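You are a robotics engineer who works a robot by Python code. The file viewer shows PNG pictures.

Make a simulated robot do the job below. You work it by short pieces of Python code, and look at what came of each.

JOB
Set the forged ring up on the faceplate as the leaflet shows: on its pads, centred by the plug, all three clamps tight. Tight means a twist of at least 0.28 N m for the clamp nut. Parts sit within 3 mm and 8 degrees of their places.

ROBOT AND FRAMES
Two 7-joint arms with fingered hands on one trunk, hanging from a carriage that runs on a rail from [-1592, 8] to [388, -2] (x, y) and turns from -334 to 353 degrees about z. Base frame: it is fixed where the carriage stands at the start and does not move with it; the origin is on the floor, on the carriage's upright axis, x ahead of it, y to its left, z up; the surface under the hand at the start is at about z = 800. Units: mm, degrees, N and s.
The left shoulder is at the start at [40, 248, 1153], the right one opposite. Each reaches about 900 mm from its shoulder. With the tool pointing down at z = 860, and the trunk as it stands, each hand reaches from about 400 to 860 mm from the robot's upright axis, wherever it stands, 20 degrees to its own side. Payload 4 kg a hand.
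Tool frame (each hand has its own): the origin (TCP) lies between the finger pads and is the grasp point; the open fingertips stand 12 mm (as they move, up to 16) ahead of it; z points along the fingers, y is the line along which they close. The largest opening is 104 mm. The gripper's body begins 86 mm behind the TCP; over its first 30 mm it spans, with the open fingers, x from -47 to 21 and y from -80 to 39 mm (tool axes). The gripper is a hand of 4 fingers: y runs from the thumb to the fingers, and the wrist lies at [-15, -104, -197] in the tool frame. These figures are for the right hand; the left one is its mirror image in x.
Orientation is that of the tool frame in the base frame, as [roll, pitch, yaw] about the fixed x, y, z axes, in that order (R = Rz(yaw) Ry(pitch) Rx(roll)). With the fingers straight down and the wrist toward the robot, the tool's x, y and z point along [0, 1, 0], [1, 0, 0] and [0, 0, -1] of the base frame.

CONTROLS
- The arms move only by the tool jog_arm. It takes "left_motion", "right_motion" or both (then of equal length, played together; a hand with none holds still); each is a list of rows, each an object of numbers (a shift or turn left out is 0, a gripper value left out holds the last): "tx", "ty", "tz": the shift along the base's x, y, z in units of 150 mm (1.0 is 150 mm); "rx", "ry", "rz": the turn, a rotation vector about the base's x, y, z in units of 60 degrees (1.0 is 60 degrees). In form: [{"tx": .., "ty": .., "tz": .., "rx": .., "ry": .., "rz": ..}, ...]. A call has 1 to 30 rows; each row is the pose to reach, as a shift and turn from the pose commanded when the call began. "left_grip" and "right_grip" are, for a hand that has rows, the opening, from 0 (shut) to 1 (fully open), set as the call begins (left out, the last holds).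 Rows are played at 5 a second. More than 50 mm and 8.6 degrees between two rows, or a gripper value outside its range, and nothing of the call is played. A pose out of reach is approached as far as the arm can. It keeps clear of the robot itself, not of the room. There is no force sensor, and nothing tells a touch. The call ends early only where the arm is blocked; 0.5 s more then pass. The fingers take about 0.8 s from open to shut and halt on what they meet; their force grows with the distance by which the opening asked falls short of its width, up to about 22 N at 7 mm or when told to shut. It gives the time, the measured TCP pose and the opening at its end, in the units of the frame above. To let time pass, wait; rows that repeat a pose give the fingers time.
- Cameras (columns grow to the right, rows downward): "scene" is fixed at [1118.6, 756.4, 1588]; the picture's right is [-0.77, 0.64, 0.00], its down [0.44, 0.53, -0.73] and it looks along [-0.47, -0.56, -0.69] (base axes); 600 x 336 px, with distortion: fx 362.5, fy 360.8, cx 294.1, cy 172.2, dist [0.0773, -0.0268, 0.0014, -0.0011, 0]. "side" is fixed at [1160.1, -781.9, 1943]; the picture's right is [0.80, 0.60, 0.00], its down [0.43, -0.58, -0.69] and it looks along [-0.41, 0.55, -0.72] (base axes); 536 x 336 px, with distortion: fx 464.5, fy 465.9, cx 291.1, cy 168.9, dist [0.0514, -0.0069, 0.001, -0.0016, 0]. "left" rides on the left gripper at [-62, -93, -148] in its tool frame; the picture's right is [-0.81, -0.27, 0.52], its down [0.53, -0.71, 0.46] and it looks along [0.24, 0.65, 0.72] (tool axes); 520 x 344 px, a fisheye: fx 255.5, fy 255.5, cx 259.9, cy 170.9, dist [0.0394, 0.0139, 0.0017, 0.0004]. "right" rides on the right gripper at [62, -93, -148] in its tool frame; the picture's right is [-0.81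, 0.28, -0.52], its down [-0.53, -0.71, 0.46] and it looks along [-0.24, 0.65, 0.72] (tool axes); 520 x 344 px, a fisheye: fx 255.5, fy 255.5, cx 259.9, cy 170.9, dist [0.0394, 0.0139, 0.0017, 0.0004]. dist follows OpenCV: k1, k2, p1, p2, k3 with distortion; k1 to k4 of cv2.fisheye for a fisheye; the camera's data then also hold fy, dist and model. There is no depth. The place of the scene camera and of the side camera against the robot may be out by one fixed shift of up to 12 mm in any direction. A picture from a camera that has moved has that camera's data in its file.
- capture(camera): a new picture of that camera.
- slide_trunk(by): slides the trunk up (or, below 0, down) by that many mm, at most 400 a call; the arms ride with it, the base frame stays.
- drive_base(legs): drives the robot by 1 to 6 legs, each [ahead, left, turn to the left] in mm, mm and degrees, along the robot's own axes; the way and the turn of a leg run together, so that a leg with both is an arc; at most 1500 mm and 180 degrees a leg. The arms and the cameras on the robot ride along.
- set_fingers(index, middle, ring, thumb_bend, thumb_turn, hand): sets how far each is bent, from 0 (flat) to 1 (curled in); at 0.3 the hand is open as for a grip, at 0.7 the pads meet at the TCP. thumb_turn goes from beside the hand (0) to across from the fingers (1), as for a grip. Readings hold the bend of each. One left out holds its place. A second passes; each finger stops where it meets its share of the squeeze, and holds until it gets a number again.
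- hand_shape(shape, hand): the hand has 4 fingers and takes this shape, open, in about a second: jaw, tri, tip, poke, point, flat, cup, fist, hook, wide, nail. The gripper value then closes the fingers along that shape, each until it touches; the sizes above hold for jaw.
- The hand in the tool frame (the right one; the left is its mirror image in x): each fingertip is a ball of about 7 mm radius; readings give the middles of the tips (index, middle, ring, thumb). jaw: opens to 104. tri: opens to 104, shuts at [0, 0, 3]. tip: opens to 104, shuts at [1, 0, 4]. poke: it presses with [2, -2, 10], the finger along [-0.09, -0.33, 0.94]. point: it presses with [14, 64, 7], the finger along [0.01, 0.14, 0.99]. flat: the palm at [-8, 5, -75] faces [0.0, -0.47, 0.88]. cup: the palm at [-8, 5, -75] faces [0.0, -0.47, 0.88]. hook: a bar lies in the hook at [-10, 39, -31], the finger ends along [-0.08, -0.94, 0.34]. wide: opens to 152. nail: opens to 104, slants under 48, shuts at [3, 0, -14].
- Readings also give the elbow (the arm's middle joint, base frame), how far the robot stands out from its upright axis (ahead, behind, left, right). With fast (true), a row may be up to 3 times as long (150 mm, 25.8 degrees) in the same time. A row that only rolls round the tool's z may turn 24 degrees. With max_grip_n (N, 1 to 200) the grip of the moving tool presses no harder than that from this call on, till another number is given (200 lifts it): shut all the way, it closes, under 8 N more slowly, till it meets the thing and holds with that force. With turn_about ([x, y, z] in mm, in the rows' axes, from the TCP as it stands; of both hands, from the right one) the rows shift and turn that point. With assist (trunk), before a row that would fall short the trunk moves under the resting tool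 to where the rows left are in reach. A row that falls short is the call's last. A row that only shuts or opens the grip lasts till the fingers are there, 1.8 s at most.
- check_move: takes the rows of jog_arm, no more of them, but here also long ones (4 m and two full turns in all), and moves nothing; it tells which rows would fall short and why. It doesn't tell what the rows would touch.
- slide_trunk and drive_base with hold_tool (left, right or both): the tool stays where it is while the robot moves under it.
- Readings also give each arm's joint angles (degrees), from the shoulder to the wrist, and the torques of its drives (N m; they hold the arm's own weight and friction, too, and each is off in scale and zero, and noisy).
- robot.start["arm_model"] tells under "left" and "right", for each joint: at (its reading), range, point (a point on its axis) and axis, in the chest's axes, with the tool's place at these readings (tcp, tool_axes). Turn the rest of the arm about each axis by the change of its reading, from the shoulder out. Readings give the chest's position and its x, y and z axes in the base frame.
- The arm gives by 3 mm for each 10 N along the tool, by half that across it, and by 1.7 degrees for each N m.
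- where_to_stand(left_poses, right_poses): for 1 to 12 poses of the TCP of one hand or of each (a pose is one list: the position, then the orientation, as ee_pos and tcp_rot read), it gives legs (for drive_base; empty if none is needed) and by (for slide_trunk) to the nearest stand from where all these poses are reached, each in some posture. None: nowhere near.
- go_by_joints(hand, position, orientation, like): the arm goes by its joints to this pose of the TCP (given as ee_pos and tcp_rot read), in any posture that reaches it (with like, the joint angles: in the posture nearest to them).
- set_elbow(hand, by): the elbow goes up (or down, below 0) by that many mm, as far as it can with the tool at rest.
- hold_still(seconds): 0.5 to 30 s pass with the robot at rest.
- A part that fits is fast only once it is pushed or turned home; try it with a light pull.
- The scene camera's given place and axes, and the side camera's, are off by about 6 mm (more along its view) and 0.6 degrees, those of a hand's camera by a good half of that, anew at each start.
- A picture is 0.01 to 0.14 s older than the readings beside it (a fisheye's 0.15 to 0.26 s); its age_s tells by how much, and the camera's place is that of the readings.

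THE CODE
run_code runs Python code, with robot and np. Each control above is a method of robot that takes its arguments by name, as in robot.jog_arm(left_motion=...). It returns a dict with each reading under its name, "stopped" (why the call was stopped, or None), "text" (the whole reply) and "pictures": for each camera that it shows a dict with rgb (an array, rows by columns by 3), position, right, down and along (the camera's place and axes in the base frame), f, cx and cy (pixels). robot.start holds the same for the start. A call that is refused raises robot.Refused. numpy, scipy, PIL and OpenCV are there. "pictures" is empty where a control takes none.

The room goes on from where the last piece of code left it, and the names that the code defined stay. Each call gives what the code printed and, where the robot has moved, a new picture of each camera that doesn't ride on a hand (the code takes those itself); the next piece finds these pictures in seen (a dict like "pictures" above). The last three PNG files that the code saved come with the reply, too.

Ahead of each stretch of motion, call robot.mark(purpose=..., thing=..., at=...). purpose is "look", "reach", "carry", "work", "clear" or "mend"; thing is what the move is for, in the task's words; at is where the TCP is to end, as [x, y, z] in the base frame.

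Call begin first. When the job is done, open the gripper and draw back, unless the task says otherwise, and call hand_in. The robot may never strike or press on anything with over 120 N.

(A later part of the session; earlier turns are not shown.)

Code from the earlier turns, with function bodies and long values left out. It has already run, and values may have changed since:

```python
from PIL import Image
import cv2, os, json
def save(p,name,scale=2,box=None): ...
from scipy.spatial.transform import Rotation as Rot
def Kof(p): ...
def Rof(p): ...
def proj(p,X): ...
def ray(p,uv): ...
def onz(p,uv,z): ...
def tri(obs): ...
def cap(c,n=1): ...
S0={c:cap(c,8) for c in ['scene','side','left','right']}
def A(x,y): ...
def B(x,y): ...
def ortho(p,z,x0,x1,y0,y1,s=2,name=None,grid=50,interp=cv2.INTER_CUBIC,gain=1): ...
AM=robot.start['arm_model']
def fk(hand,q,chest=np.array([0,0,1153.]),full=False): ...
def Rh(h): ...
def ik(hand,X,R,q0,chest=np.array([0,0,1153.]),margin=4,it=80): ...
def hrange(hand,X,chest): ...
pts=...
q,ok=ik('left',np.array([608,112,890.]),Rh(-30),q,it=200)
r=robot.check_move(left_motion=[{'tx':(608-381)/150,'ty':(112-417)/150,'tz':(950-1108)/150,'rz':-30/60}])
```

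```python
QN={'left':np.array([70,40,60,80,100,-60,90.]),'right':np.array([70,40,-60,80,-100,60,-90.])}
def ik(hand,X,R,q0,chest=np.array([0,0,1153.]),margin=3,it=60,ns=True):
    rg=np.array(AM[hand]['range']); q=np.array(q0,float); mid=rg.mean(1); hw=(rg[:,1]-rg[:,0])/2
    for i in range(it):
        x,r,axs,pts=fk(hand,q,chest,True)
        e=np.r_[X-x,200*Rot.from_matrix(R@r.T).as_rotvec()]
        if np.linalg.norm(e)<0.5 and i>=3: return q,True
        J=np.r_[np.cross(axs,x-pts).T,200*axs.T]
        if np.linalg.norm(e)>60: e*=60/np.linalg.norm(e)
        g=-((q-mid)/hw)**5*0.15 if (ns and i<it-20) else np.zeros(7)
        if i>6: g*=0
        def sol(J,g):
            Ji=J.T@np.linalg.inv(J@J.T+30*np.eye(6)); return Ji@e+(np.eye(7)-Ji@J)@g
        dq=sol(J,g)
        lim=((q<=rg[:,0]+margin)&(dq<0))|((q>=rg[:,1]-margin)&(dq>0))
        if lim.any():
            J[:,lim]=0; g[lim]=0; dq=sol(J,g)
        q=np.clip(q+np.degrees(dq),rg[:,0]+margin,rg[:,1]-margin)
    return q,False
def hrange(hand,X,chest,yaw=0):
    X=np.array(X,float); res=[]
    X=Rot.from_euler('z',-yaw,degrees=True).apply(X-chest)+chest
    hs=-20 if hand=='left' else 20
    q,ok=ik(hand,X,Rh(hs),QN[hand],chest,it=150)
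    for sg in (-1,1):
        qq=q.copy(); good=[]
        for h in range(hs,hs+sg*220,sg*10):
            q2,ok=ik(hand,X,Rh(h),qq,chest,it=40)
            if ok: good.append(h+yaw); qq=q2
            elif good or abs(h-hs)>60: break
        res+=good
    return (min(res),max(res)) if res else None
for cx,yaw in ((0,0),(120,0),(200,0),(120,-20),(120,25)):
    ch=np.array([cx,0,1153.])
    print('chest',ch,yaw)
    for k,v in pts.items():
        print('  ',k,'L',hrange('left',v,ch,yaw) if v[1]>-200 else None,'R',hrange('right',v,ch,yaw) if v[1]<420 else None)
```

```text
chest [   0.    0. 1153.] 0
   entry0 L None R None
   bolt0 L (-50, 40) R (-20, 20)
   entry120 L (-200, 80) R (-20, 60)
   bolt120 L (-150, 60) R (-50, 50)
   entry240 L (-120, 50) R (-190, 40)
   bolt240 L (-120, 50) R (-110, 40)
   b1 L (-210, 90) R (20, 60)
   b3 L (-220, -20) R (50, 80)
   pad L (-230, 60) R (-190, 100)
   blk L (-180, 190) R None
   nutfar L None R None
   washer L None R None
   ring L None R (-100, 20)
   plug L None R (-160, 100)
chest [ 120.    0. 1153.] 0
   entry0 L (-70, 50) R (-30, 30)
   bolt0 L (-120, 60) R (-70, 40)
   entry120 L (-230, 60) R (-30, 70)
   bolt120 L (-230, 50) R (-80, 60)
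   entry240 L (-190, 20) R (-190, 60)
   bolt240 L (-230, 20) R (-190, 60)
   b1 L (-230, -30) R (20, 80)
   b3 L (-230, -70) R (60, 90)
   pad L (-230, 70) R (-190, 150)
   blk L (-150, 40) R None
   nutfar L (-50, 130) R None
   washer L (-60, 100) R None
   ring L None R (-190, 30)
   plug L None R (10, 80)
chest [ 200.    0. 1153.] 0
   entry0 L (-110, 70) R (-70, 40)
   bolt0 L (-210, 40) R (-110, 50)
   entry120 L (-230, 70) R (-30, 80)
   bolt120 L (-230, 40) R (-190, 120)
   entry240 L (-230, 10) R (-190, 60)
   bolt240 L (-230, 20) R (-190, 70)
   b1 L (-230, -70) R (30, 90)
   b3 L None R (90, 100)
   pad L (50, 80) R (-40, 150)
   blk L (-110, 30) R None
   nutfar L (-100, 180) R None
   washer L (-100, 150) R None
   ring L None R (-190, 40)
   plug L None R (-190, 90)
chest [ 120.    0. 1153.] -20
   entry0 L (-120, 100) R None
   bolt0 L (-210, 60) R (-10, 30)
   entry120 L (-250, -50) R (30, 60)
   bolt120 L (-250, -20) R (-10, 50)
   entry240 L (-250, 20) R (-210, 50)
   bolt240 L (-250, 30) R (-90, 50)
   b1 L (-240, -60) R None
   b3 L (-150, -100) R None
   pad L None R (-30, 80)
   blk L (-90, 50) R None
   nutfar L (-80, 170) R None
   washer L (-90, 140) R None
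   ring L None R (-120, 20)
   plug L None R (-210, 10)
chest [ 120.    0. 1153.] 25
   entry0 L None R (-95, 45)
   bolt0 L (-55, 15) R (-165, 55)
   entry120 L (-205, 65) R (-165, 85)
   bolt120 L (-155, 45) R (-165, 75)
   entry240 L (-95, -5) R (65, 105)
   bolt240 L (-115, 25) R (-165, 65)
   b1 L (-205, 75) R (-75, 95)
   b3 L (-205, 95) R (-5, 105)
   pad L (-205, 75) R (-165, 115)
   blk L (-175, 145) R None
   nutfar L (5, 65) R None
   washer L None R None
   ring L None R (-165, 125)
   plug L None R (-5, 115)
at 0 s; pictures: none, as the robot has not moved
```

```python
from scipy.optimize import least_squares
for c in S0: S0[c]['cam']=c
def corr(p,v):
    R=Rof(p); R2=Rot.from_rotvec(np.radians(v[3:6])).as_matrix()@R
    q=dict(p); q['position']=p['position']+R.T@v[:3]; q['right'],q['down'],q['along']=R2; return q
def L2(x,y): return np.array([x/2-.5,y/2-.5])
man={'pin':dict(scene=A(527,515),side=B(838,479),right=L2(289,452),left=L2(863,116)),
'pad1':dict(scene=A(761,650),side=B(909,326),left=L2(748,276)),
'pad2':dict(scene=A(829,754),side=B(1000,279),left=L2(644,312)),
'pad3':dict(scene=A(788,464),side=B(658,340),left=L2(996,320)),
'w1':dict(scene=A(866,706),side=B(930,273),left=L2(690,353)),
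'w2':dict(scene=A(1139,791),side=B(947,149),left=L2(569,520)),
'w3':dict(scene=A(660,937),side=B(1189,349),right=L2(83,123)),
'n1':dict(scene=A(791,510),side=B(720,334),left=L2(929,320)),
'n2':dict(scene=A(1065,960),side=B(1101,174)),
'n3':dict(scene=A(940,1037),side=B(1182,219)),
'spring':dict(scene=A(555,755),side=B(1070,428),left=L2(677,178),right=L2(172,224)),
's1':dict(scene=A(711,726),side=B(1000,346),left=L2(679,247),right=L2(41,264)),
's2':dict(scene=A(810,847),side=B(1088,283),left=L2(582,298)),
's3':dict(scene=A(876,797),side=B(1026,258),left=L2(605,338)),
'p0':dict(scene=A(470,551),side=B(895,514),left=L2(828,97),right=L2(328,390)),
'p120':dict(scene=A(591,537),side=B(843,432),left=L2(849,155),right=L2(204,449)),
'p240':dict(scene=A(521,480),side=B(776,503),left=L2(914,111),right=L2(333,527)),
'tc':dict(scene=A(1374,733),side=B(846,59)),
'lt':dict(scene=A(728,134),side=B(485,204)),
'lb':dict(scene=A(604,424),side=B(631,497)),
'knob':dict(scene=A(317,284),side=B(447,805)),
'b1':dict(scene=A(881,552),side=B(856,208),left=L2(755,320)),
'b2':dict(scene=A(929,492),side=B(770,190),left=L2(844,383)),
'b3':dict(scene=A(1025,519),side=B(785,141),left=L2(785,474)),
}
cams=['scene','side','left','right']; names=list(man)
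X0=np.array([tri([(S0[c],uv) for c,uv in man[n].items()])[0] for n in names])
def res(x):
    cv=x[:24].reshape(4,6); X=x[24:].reshape(-1,3); r=[]
    pc={c:corr(S0[c],cv[i]) for i,c in enumerate(cams)}
    for j,n in enumerate(names):
        for c,uv in man[n].items(): r+=list((proj(pc[c],X[j])[0]-uv)/0.4)
    for i,c in enumerate(cams):
        s=[8,8,10,.5,.5,.5] if i<2 else [2,2,2.5,.3,.3,.3]
        r+=list(cv[i]/s)
    for n in ('w1','w2'): r.append((X[names.index(n),2]-802.5)/1)
    return np.array(r)
so=least_squares(res,np.r_[np.zeros(24),X0.ravel()],loss='soft_l1')
CAL={c:so.x[i*6:i*6+6] for i,c in enumerate(cams)}
print(CAL); print(np.sqrt(np.mean(so.fun**2)))
PT=dict(zip(names,so.x[24:].reshape(-1,3)))
for n in names: print(n,PT[n])
def C(p): return corr(p,CAL[p['cam']])
print(onz(C(S0['side']),B(252,827),PT['lb'][2]),onz(C(S0['side']),B(37,499),PT['lt'][2]))
```

```text
{'scene': array([ 0.25,  0.69,  7.1 ,  0.43, -0.32,  0.1 ]), 'side': array([-4.06, -4.53, -1.04,  0.07,  0.53, -0.16]), 'left': array([-0.75, -0.26, -0.34, -0.11,  0.1 , -0.13]), 'right': array([ 0.05,  0.22,  0.71, -0.06,  0.05,  0.57])}
0.7224369688477483
pin [653.64  29.95 846.01]
pad1 [586.03 252.17 815.98]
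pad2 [621.6  363.37 815.04]
pad3 [401.19  94.45 814.11]
w1 [555.52 344.   802.39]
w2 [463.13 527.81 802.54]
w3 [812.81 396.42 804.45]
n1 [440.85 140.84 808.77]
n2 [620.5  579.75 807.44]
n3 [723.89 563.09 807.52]
spring [775.23 231.97 810.12]
s1 [671.05 287.83 814.15]
s2 [690.35 413.94 812.36]
s3 [622.79 412.9  811.86]
p0 [713.23  29.72 840.44]
p120 [624.32  80.91 840.37]
p240 [624.35 -21.55 839.71]
tc [273.52 605.94 796.41]
lt [ 353.45  -58.83 1065.41]
lb [497.7  -68.17 809.18]
knob [ 605.65 -405.73  853.5 ]
b1 [495.1  288.37 892.89]
b2 [410.73 263.23 892.51]
b3 [378.   334.53 892.86]
[ 477.53 -490.22  809.18] [ 323.4  -473.88 1065.41]
at 0 s; pictures: none, as the robot has not moved
```

```python
def draw(p,polys,name,scale=3,box=None,gain=1,ret=False):
    box=box or (0,0,p['rgb'].shape[1],p['rgb'].shape[0])
    im=np.array(Image.fromarray(p['rgb']).crop(box).resize((int((box[2]-box[0])*scale),int((box[3]-box[1])*scale)),Image.BICUBIC))
    if gain!=1: im=np.clip(255*(im/255.)**(1/gain),0,255).astype(np.uint8)
    cols=[(0,255,0),(255,0,0),(255,255,0),(0,255,255),(255,0,255)]
    for i,P_ in enumerate(polys):
        col=cols[i%5]
        if isinstance(P_,tuple) and len(P_)==2: P_,col=P_[0],cols[P_[1]]
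        uv=(proj(p,P_)+.5-box[:2])*scale-.5
        if len(uv)==1: cv2.drawMarker(im,tuple(np.round(uv[0]).astype(int).tolist()),col,cv2.MARKER_CROSS,9,1)
        else: cv2.polylines(im,[np.round(uv*16).astype(np.int32)],False,col,1,cv2.LINE_AA,4)
    if name: Image.fromarray(im).save(name)
    if ret: return im
def circ(c,r,n=72):
    a=np.linspace(0,2*np.pi,n+1); return np.c_[c[0]+r*np.cos(a),c[1]+r*np.sin(a),np.full(n+1,c[2])]
polys=[circ((0,0,z),r) for z,r in ((900,100),(1000,100),(1000,150),(1153,150))]
draw(C(S0['scene']),polys,'a.png',2,gain=1.6)
draw(C(S0['side']),polys,'b.png',2,gain=1.6)
print(robot.start['text'])
```

```text
time_s: 0.0
left_ee_pos: [381.0, 417.0, 1107.9]
left_tcp_rot: [180.0, 0.0, 90.0]
left_opening: 103.7
left_shape: jaw
left_bend: [0.3, 0.3, 0.3, 0.3, 0.97]
left_fingertips: [[-5.8, 58.3, 2.8], [10.8, 59.2, 3.7], [28.8, 60.8, -0.2], [0.0, -59.8, 2.2]]
left_joint angles: [-18.1, 73.7, 55.8, 131.4, 82.8, -95.7, 27.5]
left_joint torques: [5.66, 11.58, 6.09, -0.87, -0.58, 0.75, 0.29]
left_elbow: [37.6, 566.8, 1080.2]
right_ee_pos: [635.6, -40.0, 1049.9]
right_tcp_rot: [-180.0, 0.0, 89.9]
right_opening: 103.6
right_shape: jaw
right_bend: [0.3, 0.3, 0.3, 0.3, 0.97]
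right_fingertips: [[6.2, 58.4, 2.5], [-10.2, 58.3, 3.8], [-28.3, 59.1, 0.4], [0.9, -58.6, 2.4]]
right_joint angles: [101.1, 24.2, -90.4, 86.5, -113.3, 78.0, -115.0]
right_joint torques: [28.23, 0.8, 7.41, -1.88, -0.75, -0.41, 0.15]
right_elbow: [341.4, -351.3, 1210.7]
trunk travel left (down, up): [-275.0, 488.0]
robot x, y, heading: [0.1, -3.0, -0.0]
stands out: [711.0, 94.0, 640.0, 420.0]
chest position: [-1.2, -0.3, 1153.0]
chest axes: [[1.0, 0.0, 0.0], [0.0, 1.0, 0.0], [0.0, 0.0, 1.0]]
at 0 s; pictures: a.png, b.png
```

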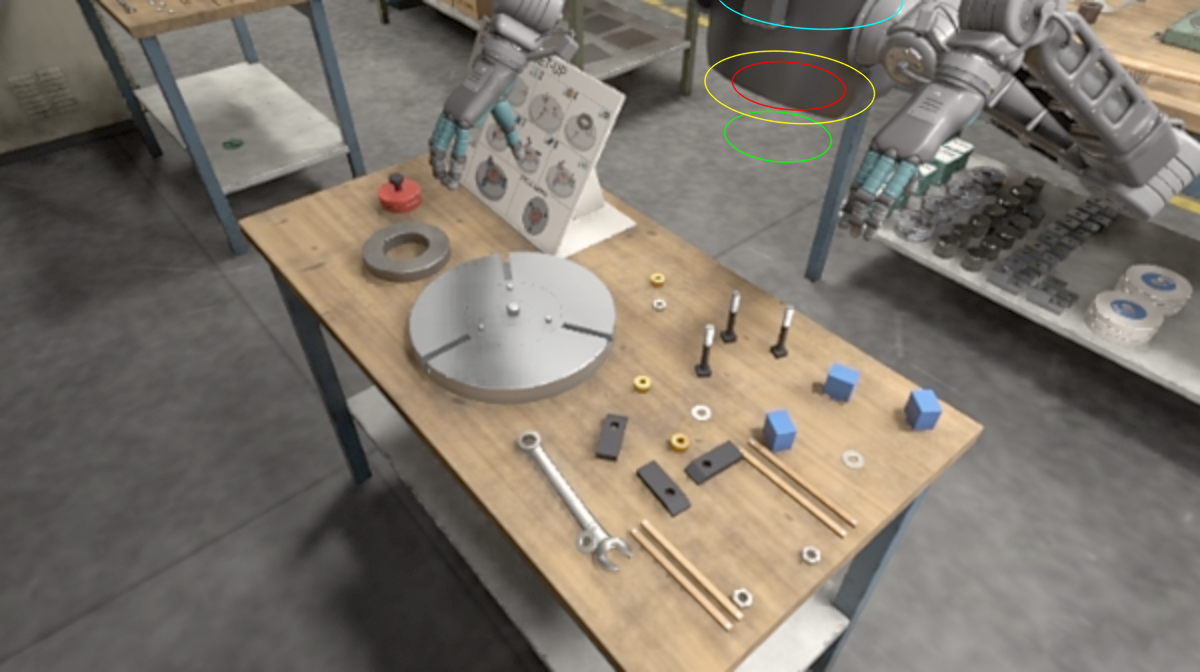

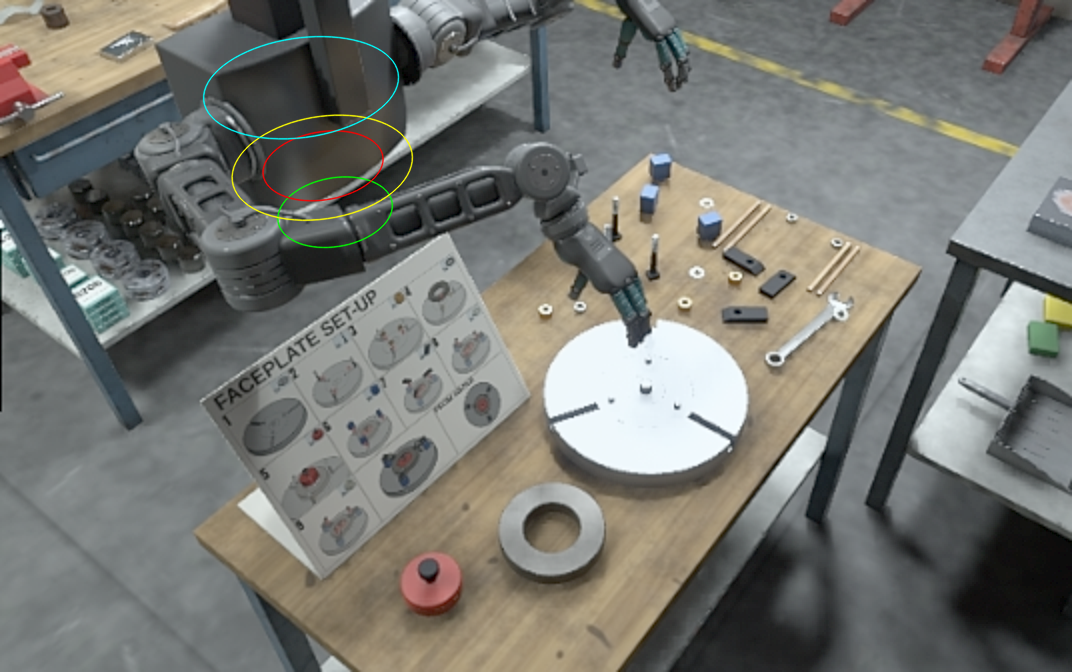

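```python
LF0=np.array([330.,-480,1065]); LFU=np.array([22.,421,0]); LFV=np.array([145.,-9,-256])
LFN=np.cross(LFV,LFU); LFN/=np.linalg.norm(LFN); print(LFN)
def leafpt(u,v): return LF0+LFU*u/1400+LFV*v/1000
def dleaf(X):
    X=np.atleast_2d(X); d=X-LF0
    a=np.clip(d@LFU/(LFU@LFU),0,1); b=np.clip(d@LFV/(LFV@LFV),0,1)
    return np.linalg.norm(d-np.outer(a,LFU)-np.outer(b,LFV),axis=1)
def dcyl(X,c,r,top):
    a=np.hypot(X[:,0]-c[0],X[:,1]-c[1])-r; b=X[:,2]-top
    return np.where((a>0)&(b>0),np.hypot(a,b),np.maximum(a,b))
def denv(X):
    return np.min([dleaf(X),X[:,2]-800,dcyl(X,(654,30),160,847),dcyl(X,(680,-262),78,828),dcyl(X,(605,-406),42,856)],0)
HS=np.array([[6,59,3,9],[-28,60,0,9],[0,-60,2,9],[5,55,-30,14],[-30,55,-30,14],[0,25,-70,24],[-28,25,-70,24],[0,-50,-40,16],[0,-40,-80,25],[-12,-10,-100,36],[-12,-45,-120,40],[-15,-70,-150,45],[-15,-104,-197,60],[62,-93,-148,28]],float)
def spheres(hand,X,R,elb=None):
    s=HS.copy()
    if hand=='left': s[:,0]*=-1
    P_=s[:,:3]@R.T+X; r=s[:,3]
    if elb is not None:
        w=P_[-2]; t=np.linspace(0,1,8)[:,None]
        P_=np.r_[P_,w+(elb-w)*t]; r=np.r_[r,np.full(7,50),100]
    return P_,r
CAMT={'right':(np.array([62,-93,-148.]),np.array([[-.81,.28,-.52],[-.53,-.71,.46],[-.24,.65,.72]])),
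      'left':(np.array([-62,-93,-148.]),np.array([[-.81,-.27,.52],[.53,-.71,.46],[.24,.65,.72]]))}
def vcam(hand,X,R):
    p=dict(S0[hand]); t,M=CAMT[hand]; p['position']=X+R@t; p['right'],p['down'],p['along']=M@R.T; return p
from scipy.optimize import minimize
ch=np.array([120,0,1260.])
mask=np.zeros((344,520),np.uint8)
cv2.fillPoly(mask,[np.array([(260,150),(320,108),(360,108),(480,160),(520,150),(520,344),(215,344),(215,290),(262,240)])],1)
dt=cv2.distanceTransform(1-mask,cv2.DIST_L2,5)
def cost(q,verbose=False):
    X,R,axs,ptsj=fk('right',q,ch,True); p=vcam('right',X,R)
    c=0; out=[]
    for (u,v,wt) in ((1120,852,1),(620,850,.3)):
        uv=proj(p,[leafpt(u,v),leafpt(u+115,v),leafpt(u,v+115),leafpt(u-115,v),leafpt(u,v-115)])
        a=np.linalg.norm(uv[1]-uv[3]); b=np.linalg.norm(uv[2]-uv[4]); out.append((uv[0],a,b))
        c-=wt*np.log(a*b)
        c+=wt*0.003*np.sum(np.maximum(0,8-uv)**2+np.maximum(0,uv-[230,336])**2)
    S,r=spheres('right',X,R,ptsj[3]); cl=denv(S)-r
    c+=0.01*np.sum(np.maximum(0,40-cl)**2)
    rg=np.array(AM['right']['range']); c+=0.01*np.sum(np.maximum(0,rg[:,0]+12-q)**2+np.maximum(0,q-rg[:,1]+12)**2)
    c+=0.6*(1+R[2,2])
    if verbose: print(round(c,2),X,Rot.from_matrix(R).as_euler('xyz',degrees=True),'q',q.round(),out,cl.min(),'cam',p['position'],'elb',ptsj[3])
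    return c
rs=[]
rng=np.random.default_rng(0)
for k in range(8):
    q,ok=ik('right',np.array([560,-120,920.]),Rh(rng.uniform(100,170)),rng.uniform(-90,90,7)*[.3,.3,1,.3,1,1,1]+[60,40,0,80,0,0,0],ch,it=150)
    s=minimize(cost,q,method='BFGS',options=dict(maxiter=150)); rs.append(s); cost(s.x,True)
```

```text
[ 0.87 -0.05  0.49]
-11.1 [ 556.14 -146.85  878.87] [ 161.12   18.28 -123.2 ] q [  75.   42. -105.   78.  -38.   80.   43.] [(array([206.78, 147.56]), np.float64(60.379398772438506), np.float64(72.10380803116112)), (array([51.17, 51.54]), np.float64(104.02116043359295), np.float64(104.80378615781879))] 39.74336178977558 cam [ 618.72 -299.37  963.83] elb [ 412.14 -441.07 1186.06]
-11.1 [ 556.28 -146.8   878.89] [ 161.22   18.27 -123.18] q [  74.   42. -103.   78.  -39.   81.   44.] [(array([206.81, 147.35]), np.float64(60.39978630947192), np.float64(72.08414058966235)), (array([51.18, 51.44]), np.float64(103.93920386806467), np.float64(104.71390891129005))] 39.81135633851163 cam [ 618.73 -299.25  964.08] elb [ 410.12 -442.   1181.78]
-10.87 [554.97 -46.57 902.33] [-174.6     3.96 -100.76] q [ 69.  25. -85.  86. -78.  92.  70.] [(array([152.49, 109.33]), np.float64(70.90016351167766), np.float64(64.49112185512261)), (array([29.07, 39.61]), np.float64(56.222083158954895), np.float64(65.14249201245251))] 39.11262403515036 cam [ 618.7  -132.6  1053.77] elb [ 447.56 -355.37 1150.24]
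-10.42 [ 692.96 -148.84  887.94] [ 169.17    2.94 -133.15] q [ 84. -12. 135.  30.  76. 104.  28.] [(array([165.2 ,  68.81]), np.float64(51.74978237668662), np.float64(54.2744808622738)), (array([38.48, 39.72]), np.float64(65.57226209786153), np.float64(66.50283258404141))] 39.76063478147387 cam [ 733.05 -280.29 1012.49] elb [ 477.8  -202.76 1204.06]
76.79 [ 558.44 -268.55  903.56] [-156.09   24.23  107.25] q [  4. -11.  -3. 120. 150. 101. 149.] [(array([ 37.07, 163.32]), np.float64(105.93940960305781), np.float64(64.10320620573619)), (array([164.59, 303.86]), np.float64(63.08022036174565), np.float64(59.86371913199637))] -24.76111865131408 cam [ 496.72 -154.17 1035.87] elb [ 210.75 -184.33  944.51]
-11.1 [ 556.18 -146.86  878.93] [ 161.13   18.32 -123.2 ] q [  78.   41. -109.   78.  145.  -79. -138.] [(array([206.77, 147.52]), np.float64(60.36067991175138), np.float64(72.09153950762067)), (array([51.25, 51.4 ]), np.float64(104.01848131966025), np.float64(104.79972628222066))] 39.80126076250892 cam [ 618.73 -299.43  963.83] elb [ 416.38 -438.8  1195.35]
-10.29 [ 594.85 -272.3   887.78] [143.84  -5.83 153.22] q [  90.   69. -136.   94. -154.  -43. -135.] [(array([ 80.95, 148.65]), np.float64(31.451447964331415), np.float64(67.47867551040406)), (array([ 36.56, 272.75]), np.float64(115.79446667825995), np.float64(115.15784851318126))] 39.136260319468434 cam [ 472.46 -392.45  958.36] elb [ 296.31 -543.49 1238.15]
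-11.02 [ 526.25 -157.13  889.49] [ 165.76  -20.91 -152.4 ] q [  75.   44. -103.   83.  137.  -77.  -84.] [(array([204.84, 211.45]), np.float64(64.64941769469883), np.float64(66.36550817051379)), (array([ 47.74, 304.75]), np.float64(97.31161982702719), np.float64(88.14319374953163))] 39.75227107065526 cam [ 571.7  -276.16 1024.25] elb [ 405.13 -449.91 1186.08]
at 0 s; pictures: none, as the robot has not moved
```

```python
from scipy.spatial.transform import Slerp
LAST=robot.start
def Rrpy(e): return Rot.from_euler('xyz',e,degrees=True).as_matrix()
def meas(hand,r=None):
    r=r or LAST
    return np.array(r[hand+'_ee_pos'],float),Rrpy(r[hand+'_tcp_rot'])
def head(R): return np.degrees(np.arctan2(R[1,1],R[0,1]))
def status(r=None,hands=('left','right')):
    r=r or LAST
    print('t',r['time_s'],'stopped',r['stopped'],'chest',r['chest position'])
    for h in hands:
        X,R=meas(h,r)
        e=''
        if h in CMD: e='err %s %s'%(X-CMD[h][0],np.degrees(Rot.from_matrix(R@CMD[h][1].T).as_rotvec()))
        print(' ',h,X,r[h+'_tcp_rot'],'h %.1f'%head(R),'open',r[h+'_opening'],e,'\n     q',r[h+'_joint angles'],'elb',r[h+'_elbow'])
CMD={}
robot.mark(purpose='reach',thing='T-bolt',at=[501,417,1218])
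LAST=robot.slide_trunk(by=110); status()
LAST=robot.drive_base(legs=[[120,0,0]]); status()
print(LAST['text'])
```

```text
t 2.0 stopped None chest [0.2, -0.1, 1262.1]
  left [ 380.4  416.7 1215.8] [180.0, 0.0, 90.0] h -0.0 open 103.7  
     q [-18.2, 73.7, 55.9, 131.5, 82.8, -95.8, 27.5] elb [35.5, 565.3, 1193.7]
  right [ 635.6  -40.6 1160.7] [-180.0, 0.0, 89.9] h -0.1 open 103.6  
     q [101.3, 24.2, -90.5, 86.5, -113.2, 77.9, -115.0] elb [342.5, -353.2, 1319.4]
t 3.5 stopped None chest [120.5, -0.7, 1262.6]
  left [ 501.4  416.2 1218.8] [179.9, 0.0, 90.0] h -0.0 open 103.7  
     q [-18.2, 73.8, 55.9, 131.3, 82.9, -95.8, 27.5] elb [156.0, 566.2, 1194.5]
  right [ 755.   -42.4 1159.9] [179.9, -0.1, 89.9] h -0.1 open 103.6  
     q [101.3, 24.2, -90.4, 86.5, -113.2, 78.0, -115.0] elb [460.6, -355.7, 1323.2]
time_s: 3.5
left_ee_pos: [501.4, 416.2, 1218.8]
left_tcp_rot: [179.9, 0.0, 90.0]
left_opening: 103.7
left_shape: jaw
left_bend: [0.3, 0.3, 0.3, 0.3, 0.97]
left_fingertips: [[-5.8, 58.3, 2.8], [10.8, 59.2, 3.7], [28.8, 60.8, -0.2], [0.0, -59.8, 2.2]]
left_joint angles: [-18.2, 73.8, 55.9, 131.3, 82.9, -95.8, 27.5]
left_joint torques: [5.86, 11.45, 5.77, -1.2, -0.56, 0.81, 0.22]
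left_elbow: [156.0, 566.2, 1194.5]
right_ee_pos: [755.0, -42.4, 1159.9]
right_tcp_rot: [179.9, -0.1, 89.9]
right_opening: 103.6
right_shape: jaw
right_bend: [0.3, 0.3, 0.3, 0.3, 0.97]
right_fingertips: [[6.2, 58.4, 2.5], [-10.2, 58.3, 3.8], [-28.3, 59.1, 0.4], [0.9, -58.6, 2.4]]
right_joint angles: [101.3, 24.2, -90.4, 86.5, -113.2, 78.0, -115.0]
right_joint torques: [28.62, -0.16, 7.1, -2.49, -0.6, -0.44, -0.03]
right_elbow: [460.6, -355.7, 1323.2]
trunk travel left (down, up): [-384.0, 379.0]
robot x, y, heading: [120.6, -1.1, 0.0]
stands out: [711.0, 94.0, 640.0, 420.0]
chest position: [120.5, -0.7, 1262.6]
chest axes: [[1.0, 0.0, 0.0004], [0.0, 1.0, 0.0002], [-0.0004, -0.0002, 1.0]]
at 4 s; pictures: scene, side
```

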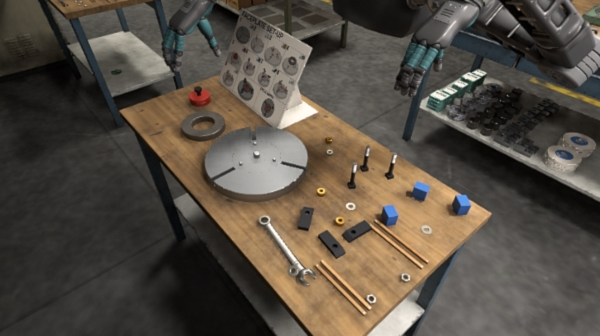

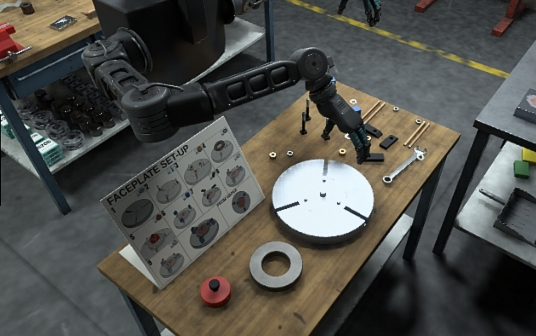

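```python
CMD={'left':(np.array([501.0,416.3,1217.6]),Rh(0)),'right':(np.array([755.3,-41.5,1160.1]),Rh(0))}
LOG=[]; PICS=[]
def asR(h): return Rh(h) if np.isscalar(h) else np.array(h)
def mkpath(hand,wps,v=40,w=8,n=None,ease=True,start=None):
    st=start or CMD[hand]
    Xs=[st[0]]; Rs=[st[1]]; T=[0.]
    for wp in wps:
        X=np.array(wp[0],float); R=asR(wp[1]) if len(wp)>1 and wp[1] is not None else Rs[-1]
        vv=wp[2] if len(wp)>2 else v
        ang=np.degrees(Rot.from_matrix(R@Rs[-1].T).magnitude())
        T.append(T[-1]+max(np.linalg.norm(X-Xs[-1])/vv,ang/w,1e-3)); Xs.append(X); Rs.append(R)
    T=np.array(T); Xs=np.array(Xs); sl=Slerp(T,Rot.from_matrix(np.array(Rs)))
    e=1 if (ease and T[-1]>2.5) else 0
    N=n or int(np.ceil(T[-1]-1e-6))+e
    wt=np.ones(N)
    if e: wt[0]=wt[-1]=0.5
    t=np.minimum(np.cumsum(wt)/wt.sum()*T[-1],T[-1])
    return [(np.array([np.interp(a,T,Xs[:,k]) for k in range(3)]),sl(a).as_matrix()) for a in t]
def torows(st,poses):
    rows=[]; prev=np.zeros(3)
    for X,R in poses:
        d=(X-st[0])/150; rv=Rot.from_matrix(R@st[1].T).as_rotvec(); a=np.linalg.norm(rv)
        if a>1e-6:
            alt=rv*(1-2*np.pi/a)
            if np.linalg.norm(alt-prev)<np.linalg.norm(rv-prev): rv=alt
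        prev=rv; rv=np.degrees(rv)/60
        rows.append(dict(tx=float(d[0]),ty=float(d[1]),tz=float(d[2]),rx=float(rv[0]),ry=float(rv[1]),rz=float(rv[2])))
    return rows
def plan(left=None,right=None,v=40,w=8,ease=True):
    W={h:x for h,x in (('left',left),('right',right)) if x}
    n=max(len(mkpath(h,x,v,w,ease=ease)) for h,x in W.items())
    return {h:mkpath(h,x,v,w,n,ease=ease) for h,x in W.items()}
def chk(left=None,right=None,full=False):
    kw={}
    for h,x in (('left',left),('right',right)):
        if x: kw[h+'_motion']=torows(CMD[h],[(np.array(a[0],float),asR(a[1])) for a in x])
    t=robot.check_move(**kw)['text']
    return t if full else '\n'.join(l for l in t.split('\n') if 'fingertips' not in l)
def play(paths,quiet=False,**kw):
    global LAST
    n=len(next(iter(paths.values()))); nc=int(np.ceil(n/30)); ed=np.linspace(0,n,nc+1).round().astype(int)
    for i in range(nc):
        a={h+'_motion':torows(CMD[h],p[ed[i]:ed[i+1]]) for h,p in paths.items()}
        a.update(kw)
        LAST=robot.jog_arm(**a)
        for h,p in paths.items(): CMD[h]=p[ed[i+1]-1]
        LOG.append(dict(cmd={h:CMD[h] for h in CMD},r={k:v for k,v in LAST.items() if k!='pictures'},moved=list(paths)))
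        extra=[l for l in LAST['text'].split('\n') if l.split(':')[0] not in robot.start]
        if extra: print('EXTRA',extra)
        if LAST['stopped']: print('STOPPED',LAST['stopped']); break
    if not quiet: status(hands=list(paths))
    return LAST
def go(left=None,right=None,v=40,w=8,ease=True,quiet=False,**kw):
    return play(plan(left,right,v,w,ease),quiet,**kw)
def shot(c,n=4,tag=''):
    p=cap(c,n); p['cam']=c; p['tag']=tag; p['id']=len(PICS)
    if c in CMD:
        p['cmd']=CMD[c]; p['meas']=meas(c); p['tips']=np.array(LAST[c+'_fingertips']); p['q']=LAST[c+'_joint angles']
    PICS.append(p); return p
for c in ('left','right'):
    p=S0[c]; p['cmd']=(np.array([380.9,416.8,1107.6]) if c=='left' else np.array([635.3,-40.8,1050.1]),Rh(0)); p['meas']=meas(c,robot.start); p['tips']=np.array(robot.start[c+'_fingertips']); p['id']=len(PICS); p['tag']='start'; PICS.append(p)
for c in ('scene','side'): p=S0[c]; p['id']=len(PICS); p['tag']='start'; PICS.append(p)
for c in ('left','right','scene','side'): shot(c,8,'raised')
for p in PICS:
    if 'meas' in p:
        X,R=p['meas']; print(p['cam'],R.T@(p['position']-X),(Rof(p)@R).round(4).tolist())
RLOOK=Rrpy([161.2,18.3,-123.2])
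print(chk(right=[((660,-150,1050),70),((620,-160,980),130),((556,-147,879),RLOOK)],full=True))
print(chk(left=[((495,288,960),-40),((495,288,850),-40)]))
save(PICS[4],'a.png',2); save(PICS[5],'b.png',2)
```

```text
left [ -61.6  -93.5 -146.8] [[-0.8099, -0.2764, 0.5174], [0.5341, -0.7121, 0.4557], [0.2424, 0.6454, 0.7243]]
right [  61.53  -94.71 -149.3 ] [[-0.8107, 0.2741, -0.5173], [-0.5324, -0.7128, 0.4566], [-0.2436, 0.6456, 0.7238]]
left [ -61.4   -93.54 -147.36] [[-0.8098, -0.276, 0.5178], [0.5337, -0.7132, 0.4545], [0.2439, 0.6444, 0.7248]]
right [  63.2   -92.95 -150.15] [[-0.8092, 0.2767, -0.5182], [-0.5341, -0.7139, 0.4528], [-0.2447, 0.6432, 0.7255]]
right hand would fall short: row 1, 2, 3 (row 1: joint 7 at its end (1 is at the shoulder); short by 57.0 mm and 22.0 degrees; another posture of the arm reaches the last pose; with assist the robot looks for a place from which the rows are in reach)
right fingertips at the last pose, as now bent (base frame): [[503.0, -126.0, 892.0], [511.0, -111.0, 897.0], [520.0, -99.0, 906.0], [605.0, -172.0, 859.0]]
every row is in reach
at 4 s; pictures: scene, side, a.png, b.png
```

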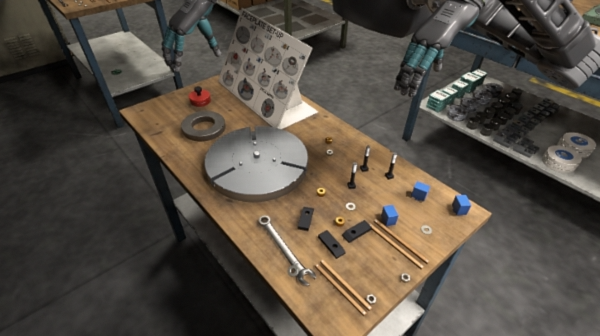

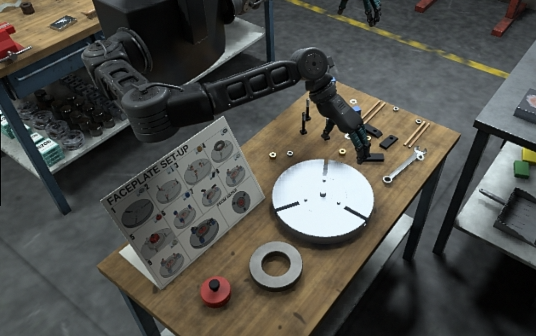

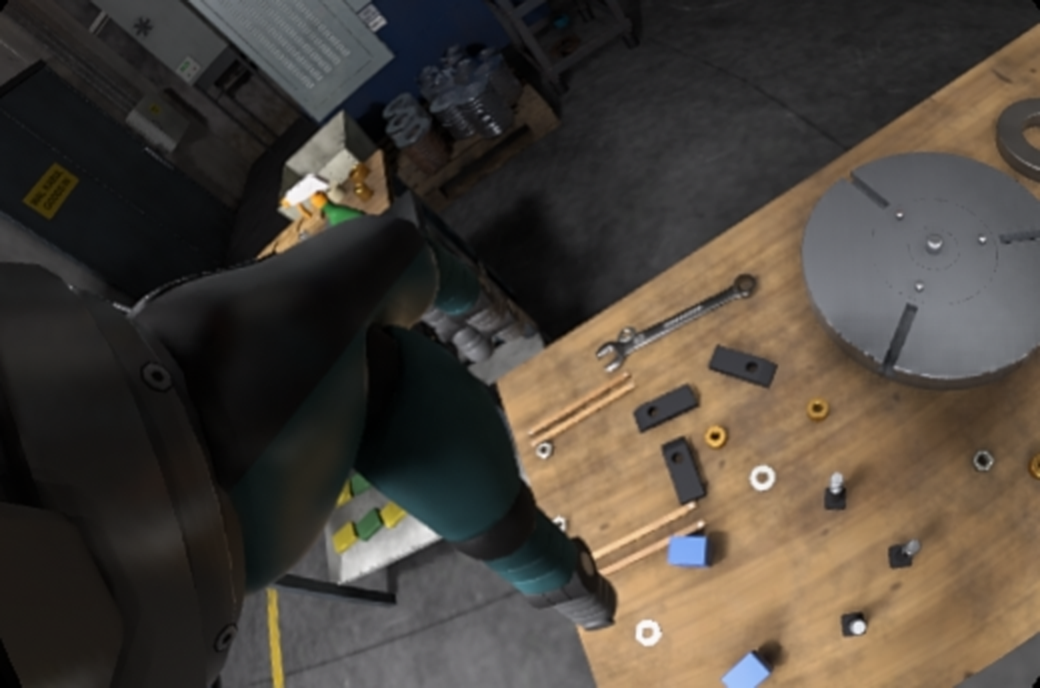

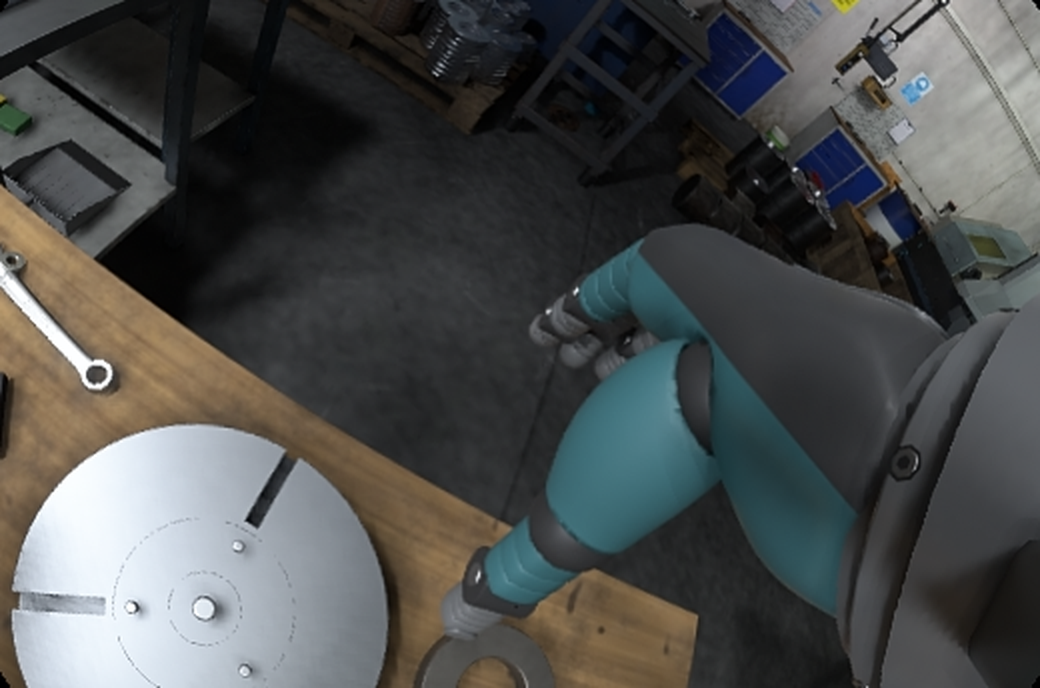

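```python
print(chk(right=[((700,-100,1080),-70),((620,-140,1020),-140),((580,-150,960),-200),((556,-147,879),RLOOK)],full=True))
def costL(q,verbose=False):
    X,R,axs,ptsj=fk('left',q,ch,True); p=vcam('left',X,R)
    c=0; out=[]
    for (u,v,wt) in ((1120,852,1),(620,850,.3)):
        uv=proj(p,[leafpt(u,v),leafpt(u+115,v),leafpt(u,v+115),leafpt(u-115,v),leafpt(u,v-115)]); uv[:,0]=520-uv[:,0]
        a=np.linalg.norm(uv[1]-uv[3]); b=np.linalg.norm(uv[2]-uv[4]); out.append((uv[0],round(a),round(b)))
        c-=wt*np.log(a*b)
        c+=wt*0.003*np.sum(np.maximum(0,8-uv)**2+np.maximum(0,uv-[230,336])**2)
    S,r=spheres('left',X,R,ptsj[3]); cl=denv(S)-r
    c+=0.01*np.sum(np.maximum(0,40-cl)**2)
    rg=np.array(AM['left']['range']); c+=0.01*np.sum(np.maximum(0,rg[:,0]+12-q)**2+np.maximum(0,q-rg[:,1]+12)**2)
    c+=0.6*(1+R[2,2])
    if verbose: print(round(c,2),X,Rot.from_matrix(R).as_euler('xyz',degrees=True),'q',q.round(),out,cl.min(),'cam',p['position'],'elb',ptsj[3])
    return c
for k in range(5):
    q,ok=ik('left',np.array([560,-120,920.]),Rh(rng.uniform(-150,-90)),rng.uniform(-90,90,7)*[.3,.3,1,.3,1,1,1]+[60,40,0,80,0,0,0],ch,it=150)
    s=minimize(costL,q,method='BFGS',options=dict(maxiter=150)); costL(s.x,True)
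```

```text
every row is in reach
right fingertips at the last pose, as now bent (base frame): [[503.0, -126.0, 892.0], [511.0, -111.0, 897.0], [520.0, -99.0, 906.0], [605.0, -172.0, 859.0]]
-9.52 [800.18 -34.85 920.27] [157.81  -5.72   0.29] q [ 78. -14. 135.  13. 108.  72.  69.] [(array([28.35, 34.83]), 40, 53), (array([93.37, 27.07]), 23, 38)] 39.87760660362187 cam [ 727.62  106.8  1015.49] elb [ 467.96  189.61 1171.  ]
-9.02 [ 500.77  -51.91 1024.74] [-163.43  -50.51   -2.74] q [-10. -12. -50. 134. 154.  81. 109.] [(array([152.87,  79.98]), 53, 27), (array([217.61,  15.56]), 32, 34)] 39.39291573824656 cam [ 333.84    3.06 1083.98] elb [123.87 157.29 949.17]
-9.02 [ 500.77  -51.92 1024.74] [-163.43  -50.51   -2.74] q [-10. -12. -50. 134. 154.  81. 109.] [(array([152.87,  79.98]), 53, 27), (array([217.61,  15.56]), 32, 34)] 39.392941269865744 cam [ 333.84    3.07 1083.97] elb [123.87 157.29 949.17]
-9.52 [800.18 -34.85 920.27] [157.81  -5.72   0.29] q [ 78. -14. 135.  13. 108.  72.  69.] [(array([28.35, 34.83]), 40, 53), (array([93.37, 27.07]), 23, 38)] 39.87754128434574 cam [ 727.62  106.8  1015.49] elb [ 467.96  189.61 1171.  ]
-9.02 [ 500.77  -51.91 1024.74] [-163.43  -50.51   -2.74] q [-10. -12. -50. 134. 154.  81. 109.] [(array([152.87,  79.98]), 53, 27), (array([217.61,  15.56]), 32, 34)] 39.39298626337501 cam [ 333.84    3.06 1083.98] elb [123.87 157.29 949.17]
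at 4 s; pictures: scene, side
```

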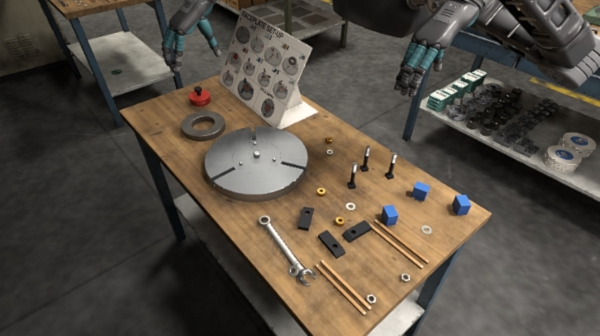

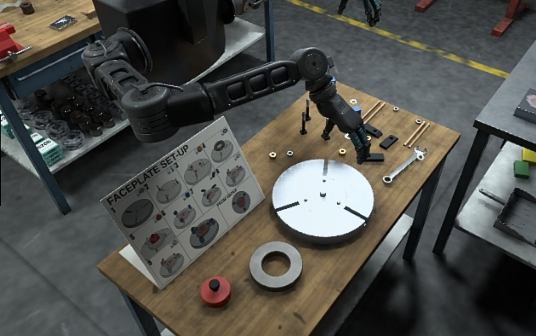

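```python
ortho(C(PICS[4]),808,350,530,220,370,6,'a.png',grid=10,gain=1.5);
```

```text
at 4 s; pictures: a.png
```

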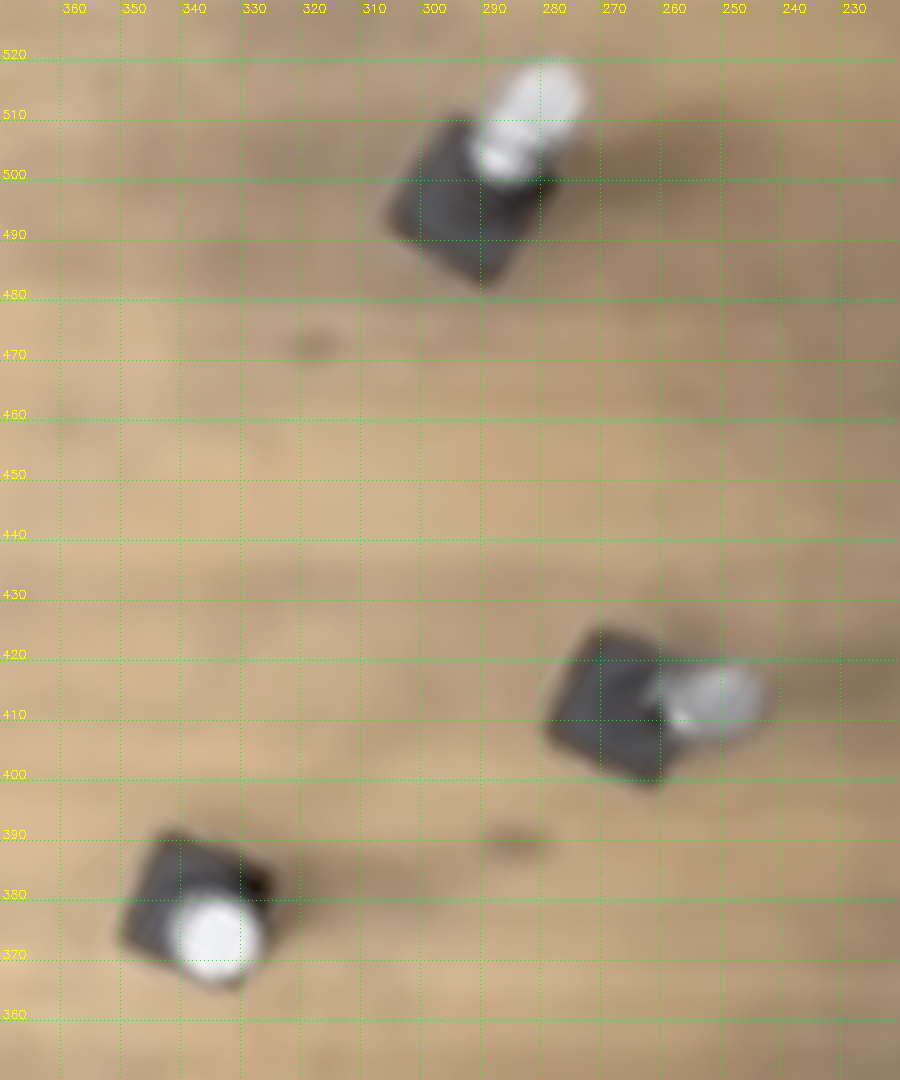

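```python
robot.mark(purpose='reach',thing='first T-bolt',at=[495,288,1000])
LAST=robot.hand_shape(shape='tri',hand='left'); print(LAST['left_fingertips'],LAST['left_bend'],LAST['left_ee_pos'])
robot.mark(purpose='look',thing='leaflet',at=[620,-140,1020])
go(left=[((495,288,1000),-33)],right=[((700,-100,1080),-70),((620,-140,1020),-140)],left_grip=0.5)
print(LAST['left_fingertips'])
pl=shot('left',6,'hover b1'); pr=shot('right',10,'leaflet far')
save(pl,'a.png',2.5); save(pr,'b.png',2.5)
```

```text
[[-7.9, 58.2, 2.9], [9.4, 58.7, 3.9], [25.1, -8.5, -51.7], [0.0, -59.8, 2.2]] [0.31, 0.3, 0.93, 0.3, 0.97] [501.6, 416.0, 1218.6]
EXTRA ["left joints allow a turn about the tool's z of: [200.0, -10.0]", "right joints allow a turn about the tool's z of: [160.0, -180.0]"]
t 8.8 stopped None chest [121.3, -1.7, 1262.3]
  left [493.9 288.8 999.5] [-179.7, 0.0, 57.1] h -32.9 open 51.7 err [-1.1  0.8 -0.5] [0.16 0.25 0.1 ] 
     q [-30.6, 66.5, 24.2, 141.0, 67.2, -63.7, 5.9] elb [124.5, 547.5, 1145.9]
  right [ 619.1 -139.1 1020.3] [-179.9, -0.3, -50.3] h -140.3 open 103.6 err [-0.9  0.9  0.3] [-0.17 -0.27 -0.3 ] 
     q [103.6, 17.3, -116.9, 78.2, -62.4, 106.9, 15.0] elb [471.9, -317.8, 1323.0]
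[[-8.2, 33.3, 5.4], [8.7, 32.9, 4.0], [25.2, -7.0, -54.7], [-0.1, -34.1, 3.3]]
at 9 s; pictures: scene, side, a.png, b.png
```

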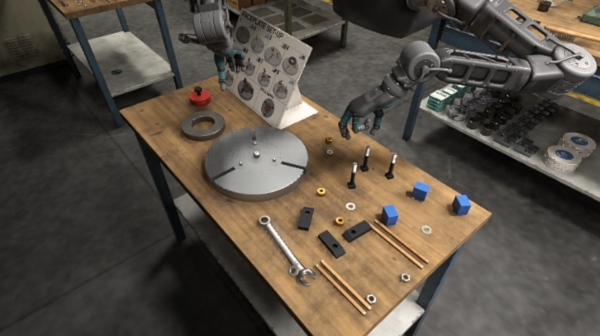

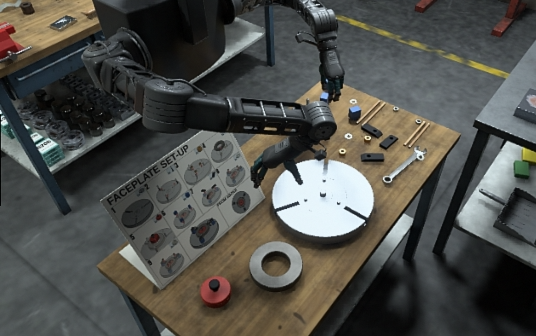

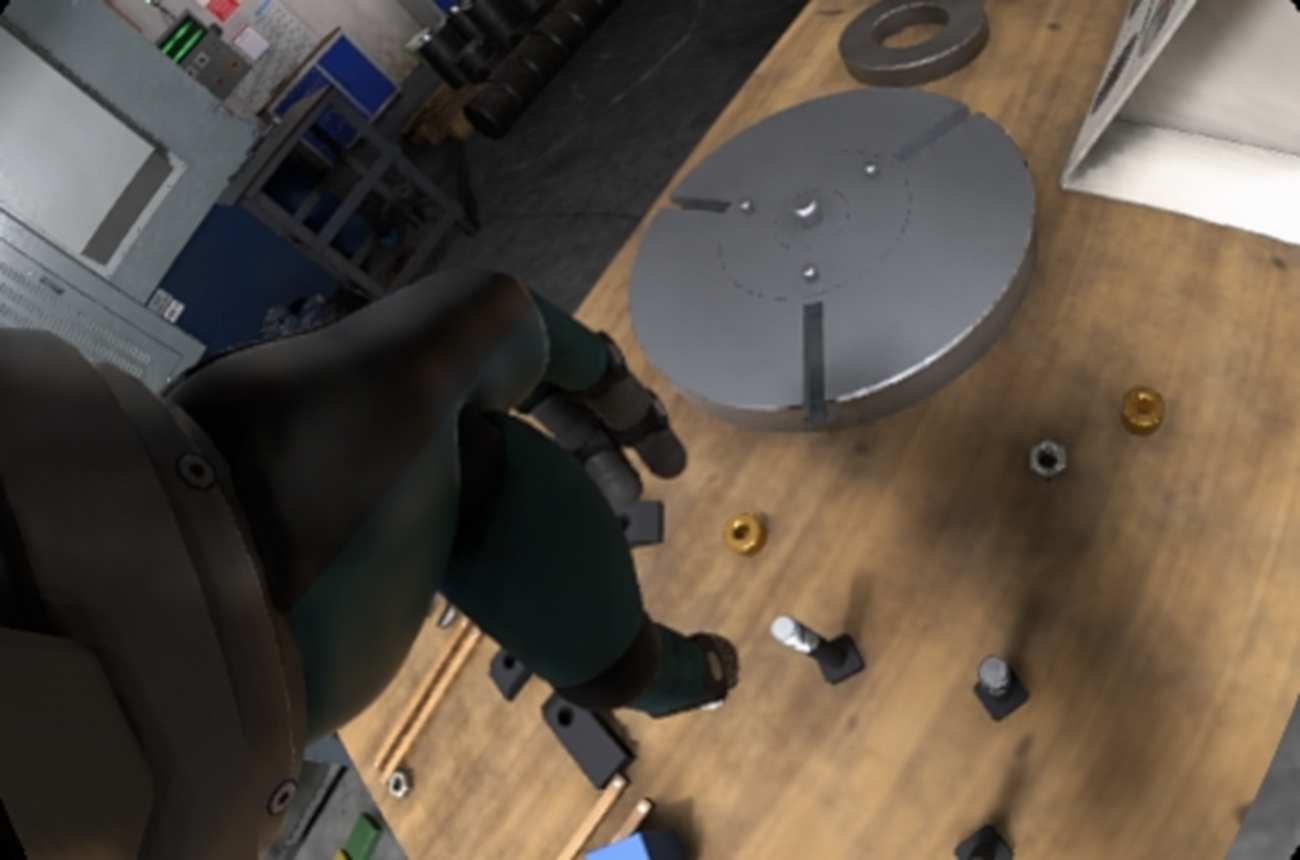

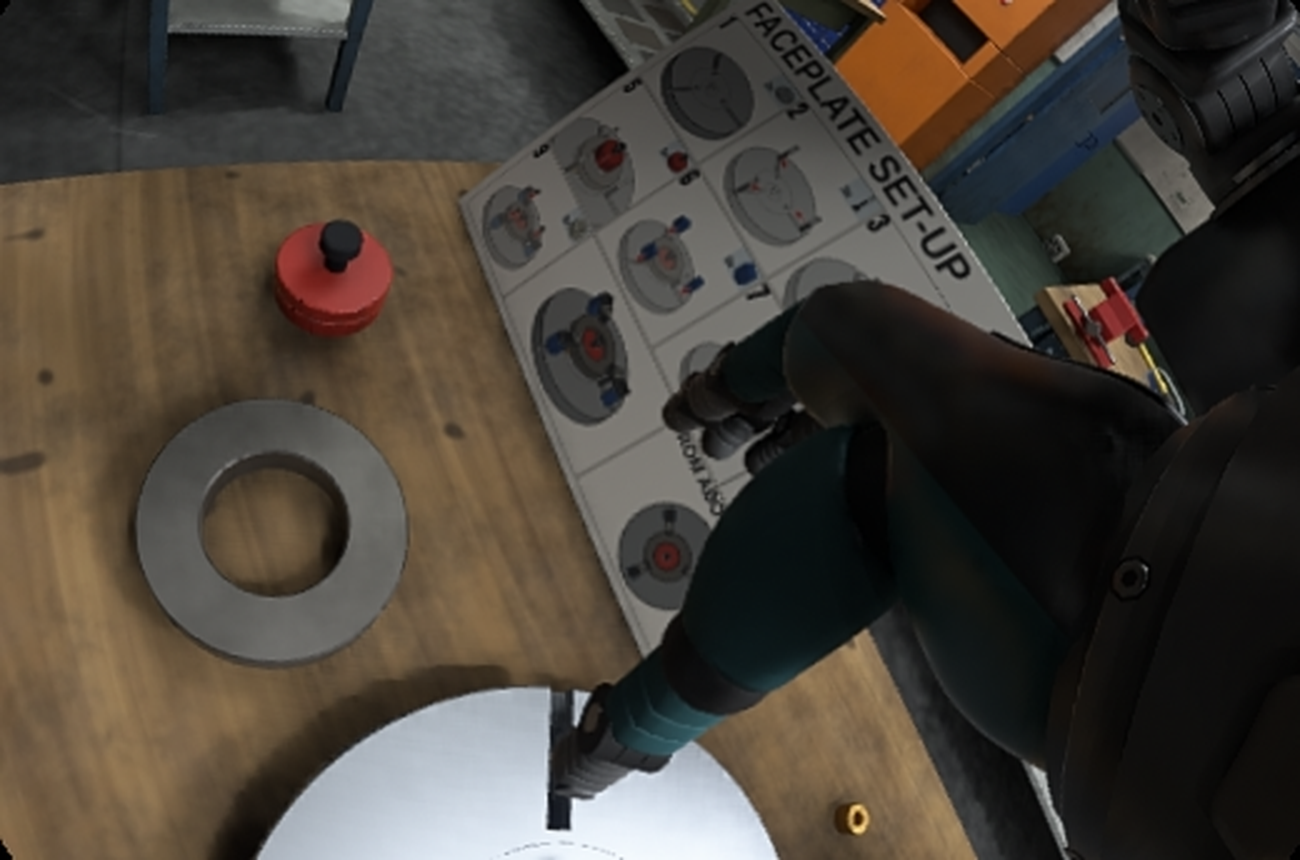

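```python
robot.mark(purpose='look',thing='leaflet',at=[585,-150,960])
go(left=[((495.5,289,925),-33)],right=[((585,-150,960),-195)],left_grip=0.4)
pl=shot('left',6,'hover b1 low'); pr=shot('right',12,'leaflet mid')
save(pl,'a.png',2.5); save(pr,'b.png',2.5)
```

```text
EXTRA ["left joints allow a turn about the tool's z of: [200.0, -120.0]", "right joints allow a turn about the tool's z of: [100.0, -240.0]"]
t 10.9 stopped None chest [121.6, -0.5, 1261.0]
  left [495.9 287.8 924.8] [-179.7, 0.1, 57.1] h -32.9 open 40.0 err [ 0.4 -1.2 -0.2] [0.08 0.31 0.1 ] 
     q [-31.4, 64.7, 11.9, 136.1, 57.3, -54.5, 4.1] elb [115.5, 546.3, 1130.2]
  right [ 583.7 -151.2  961.1] [179.7, -0.3, -104.9] h 165.1 open 103.6 err [-1.3 -1.2  1.1] [-0.21  0.37  0.1 ] 
     q [98.5, 30.2, -118.5, 83.4, -46.3, 86.2, 56.4] elb [454.6, -389.1, 1289.3]
at 11 s; pictures: scene, side, a.png, b.png
```

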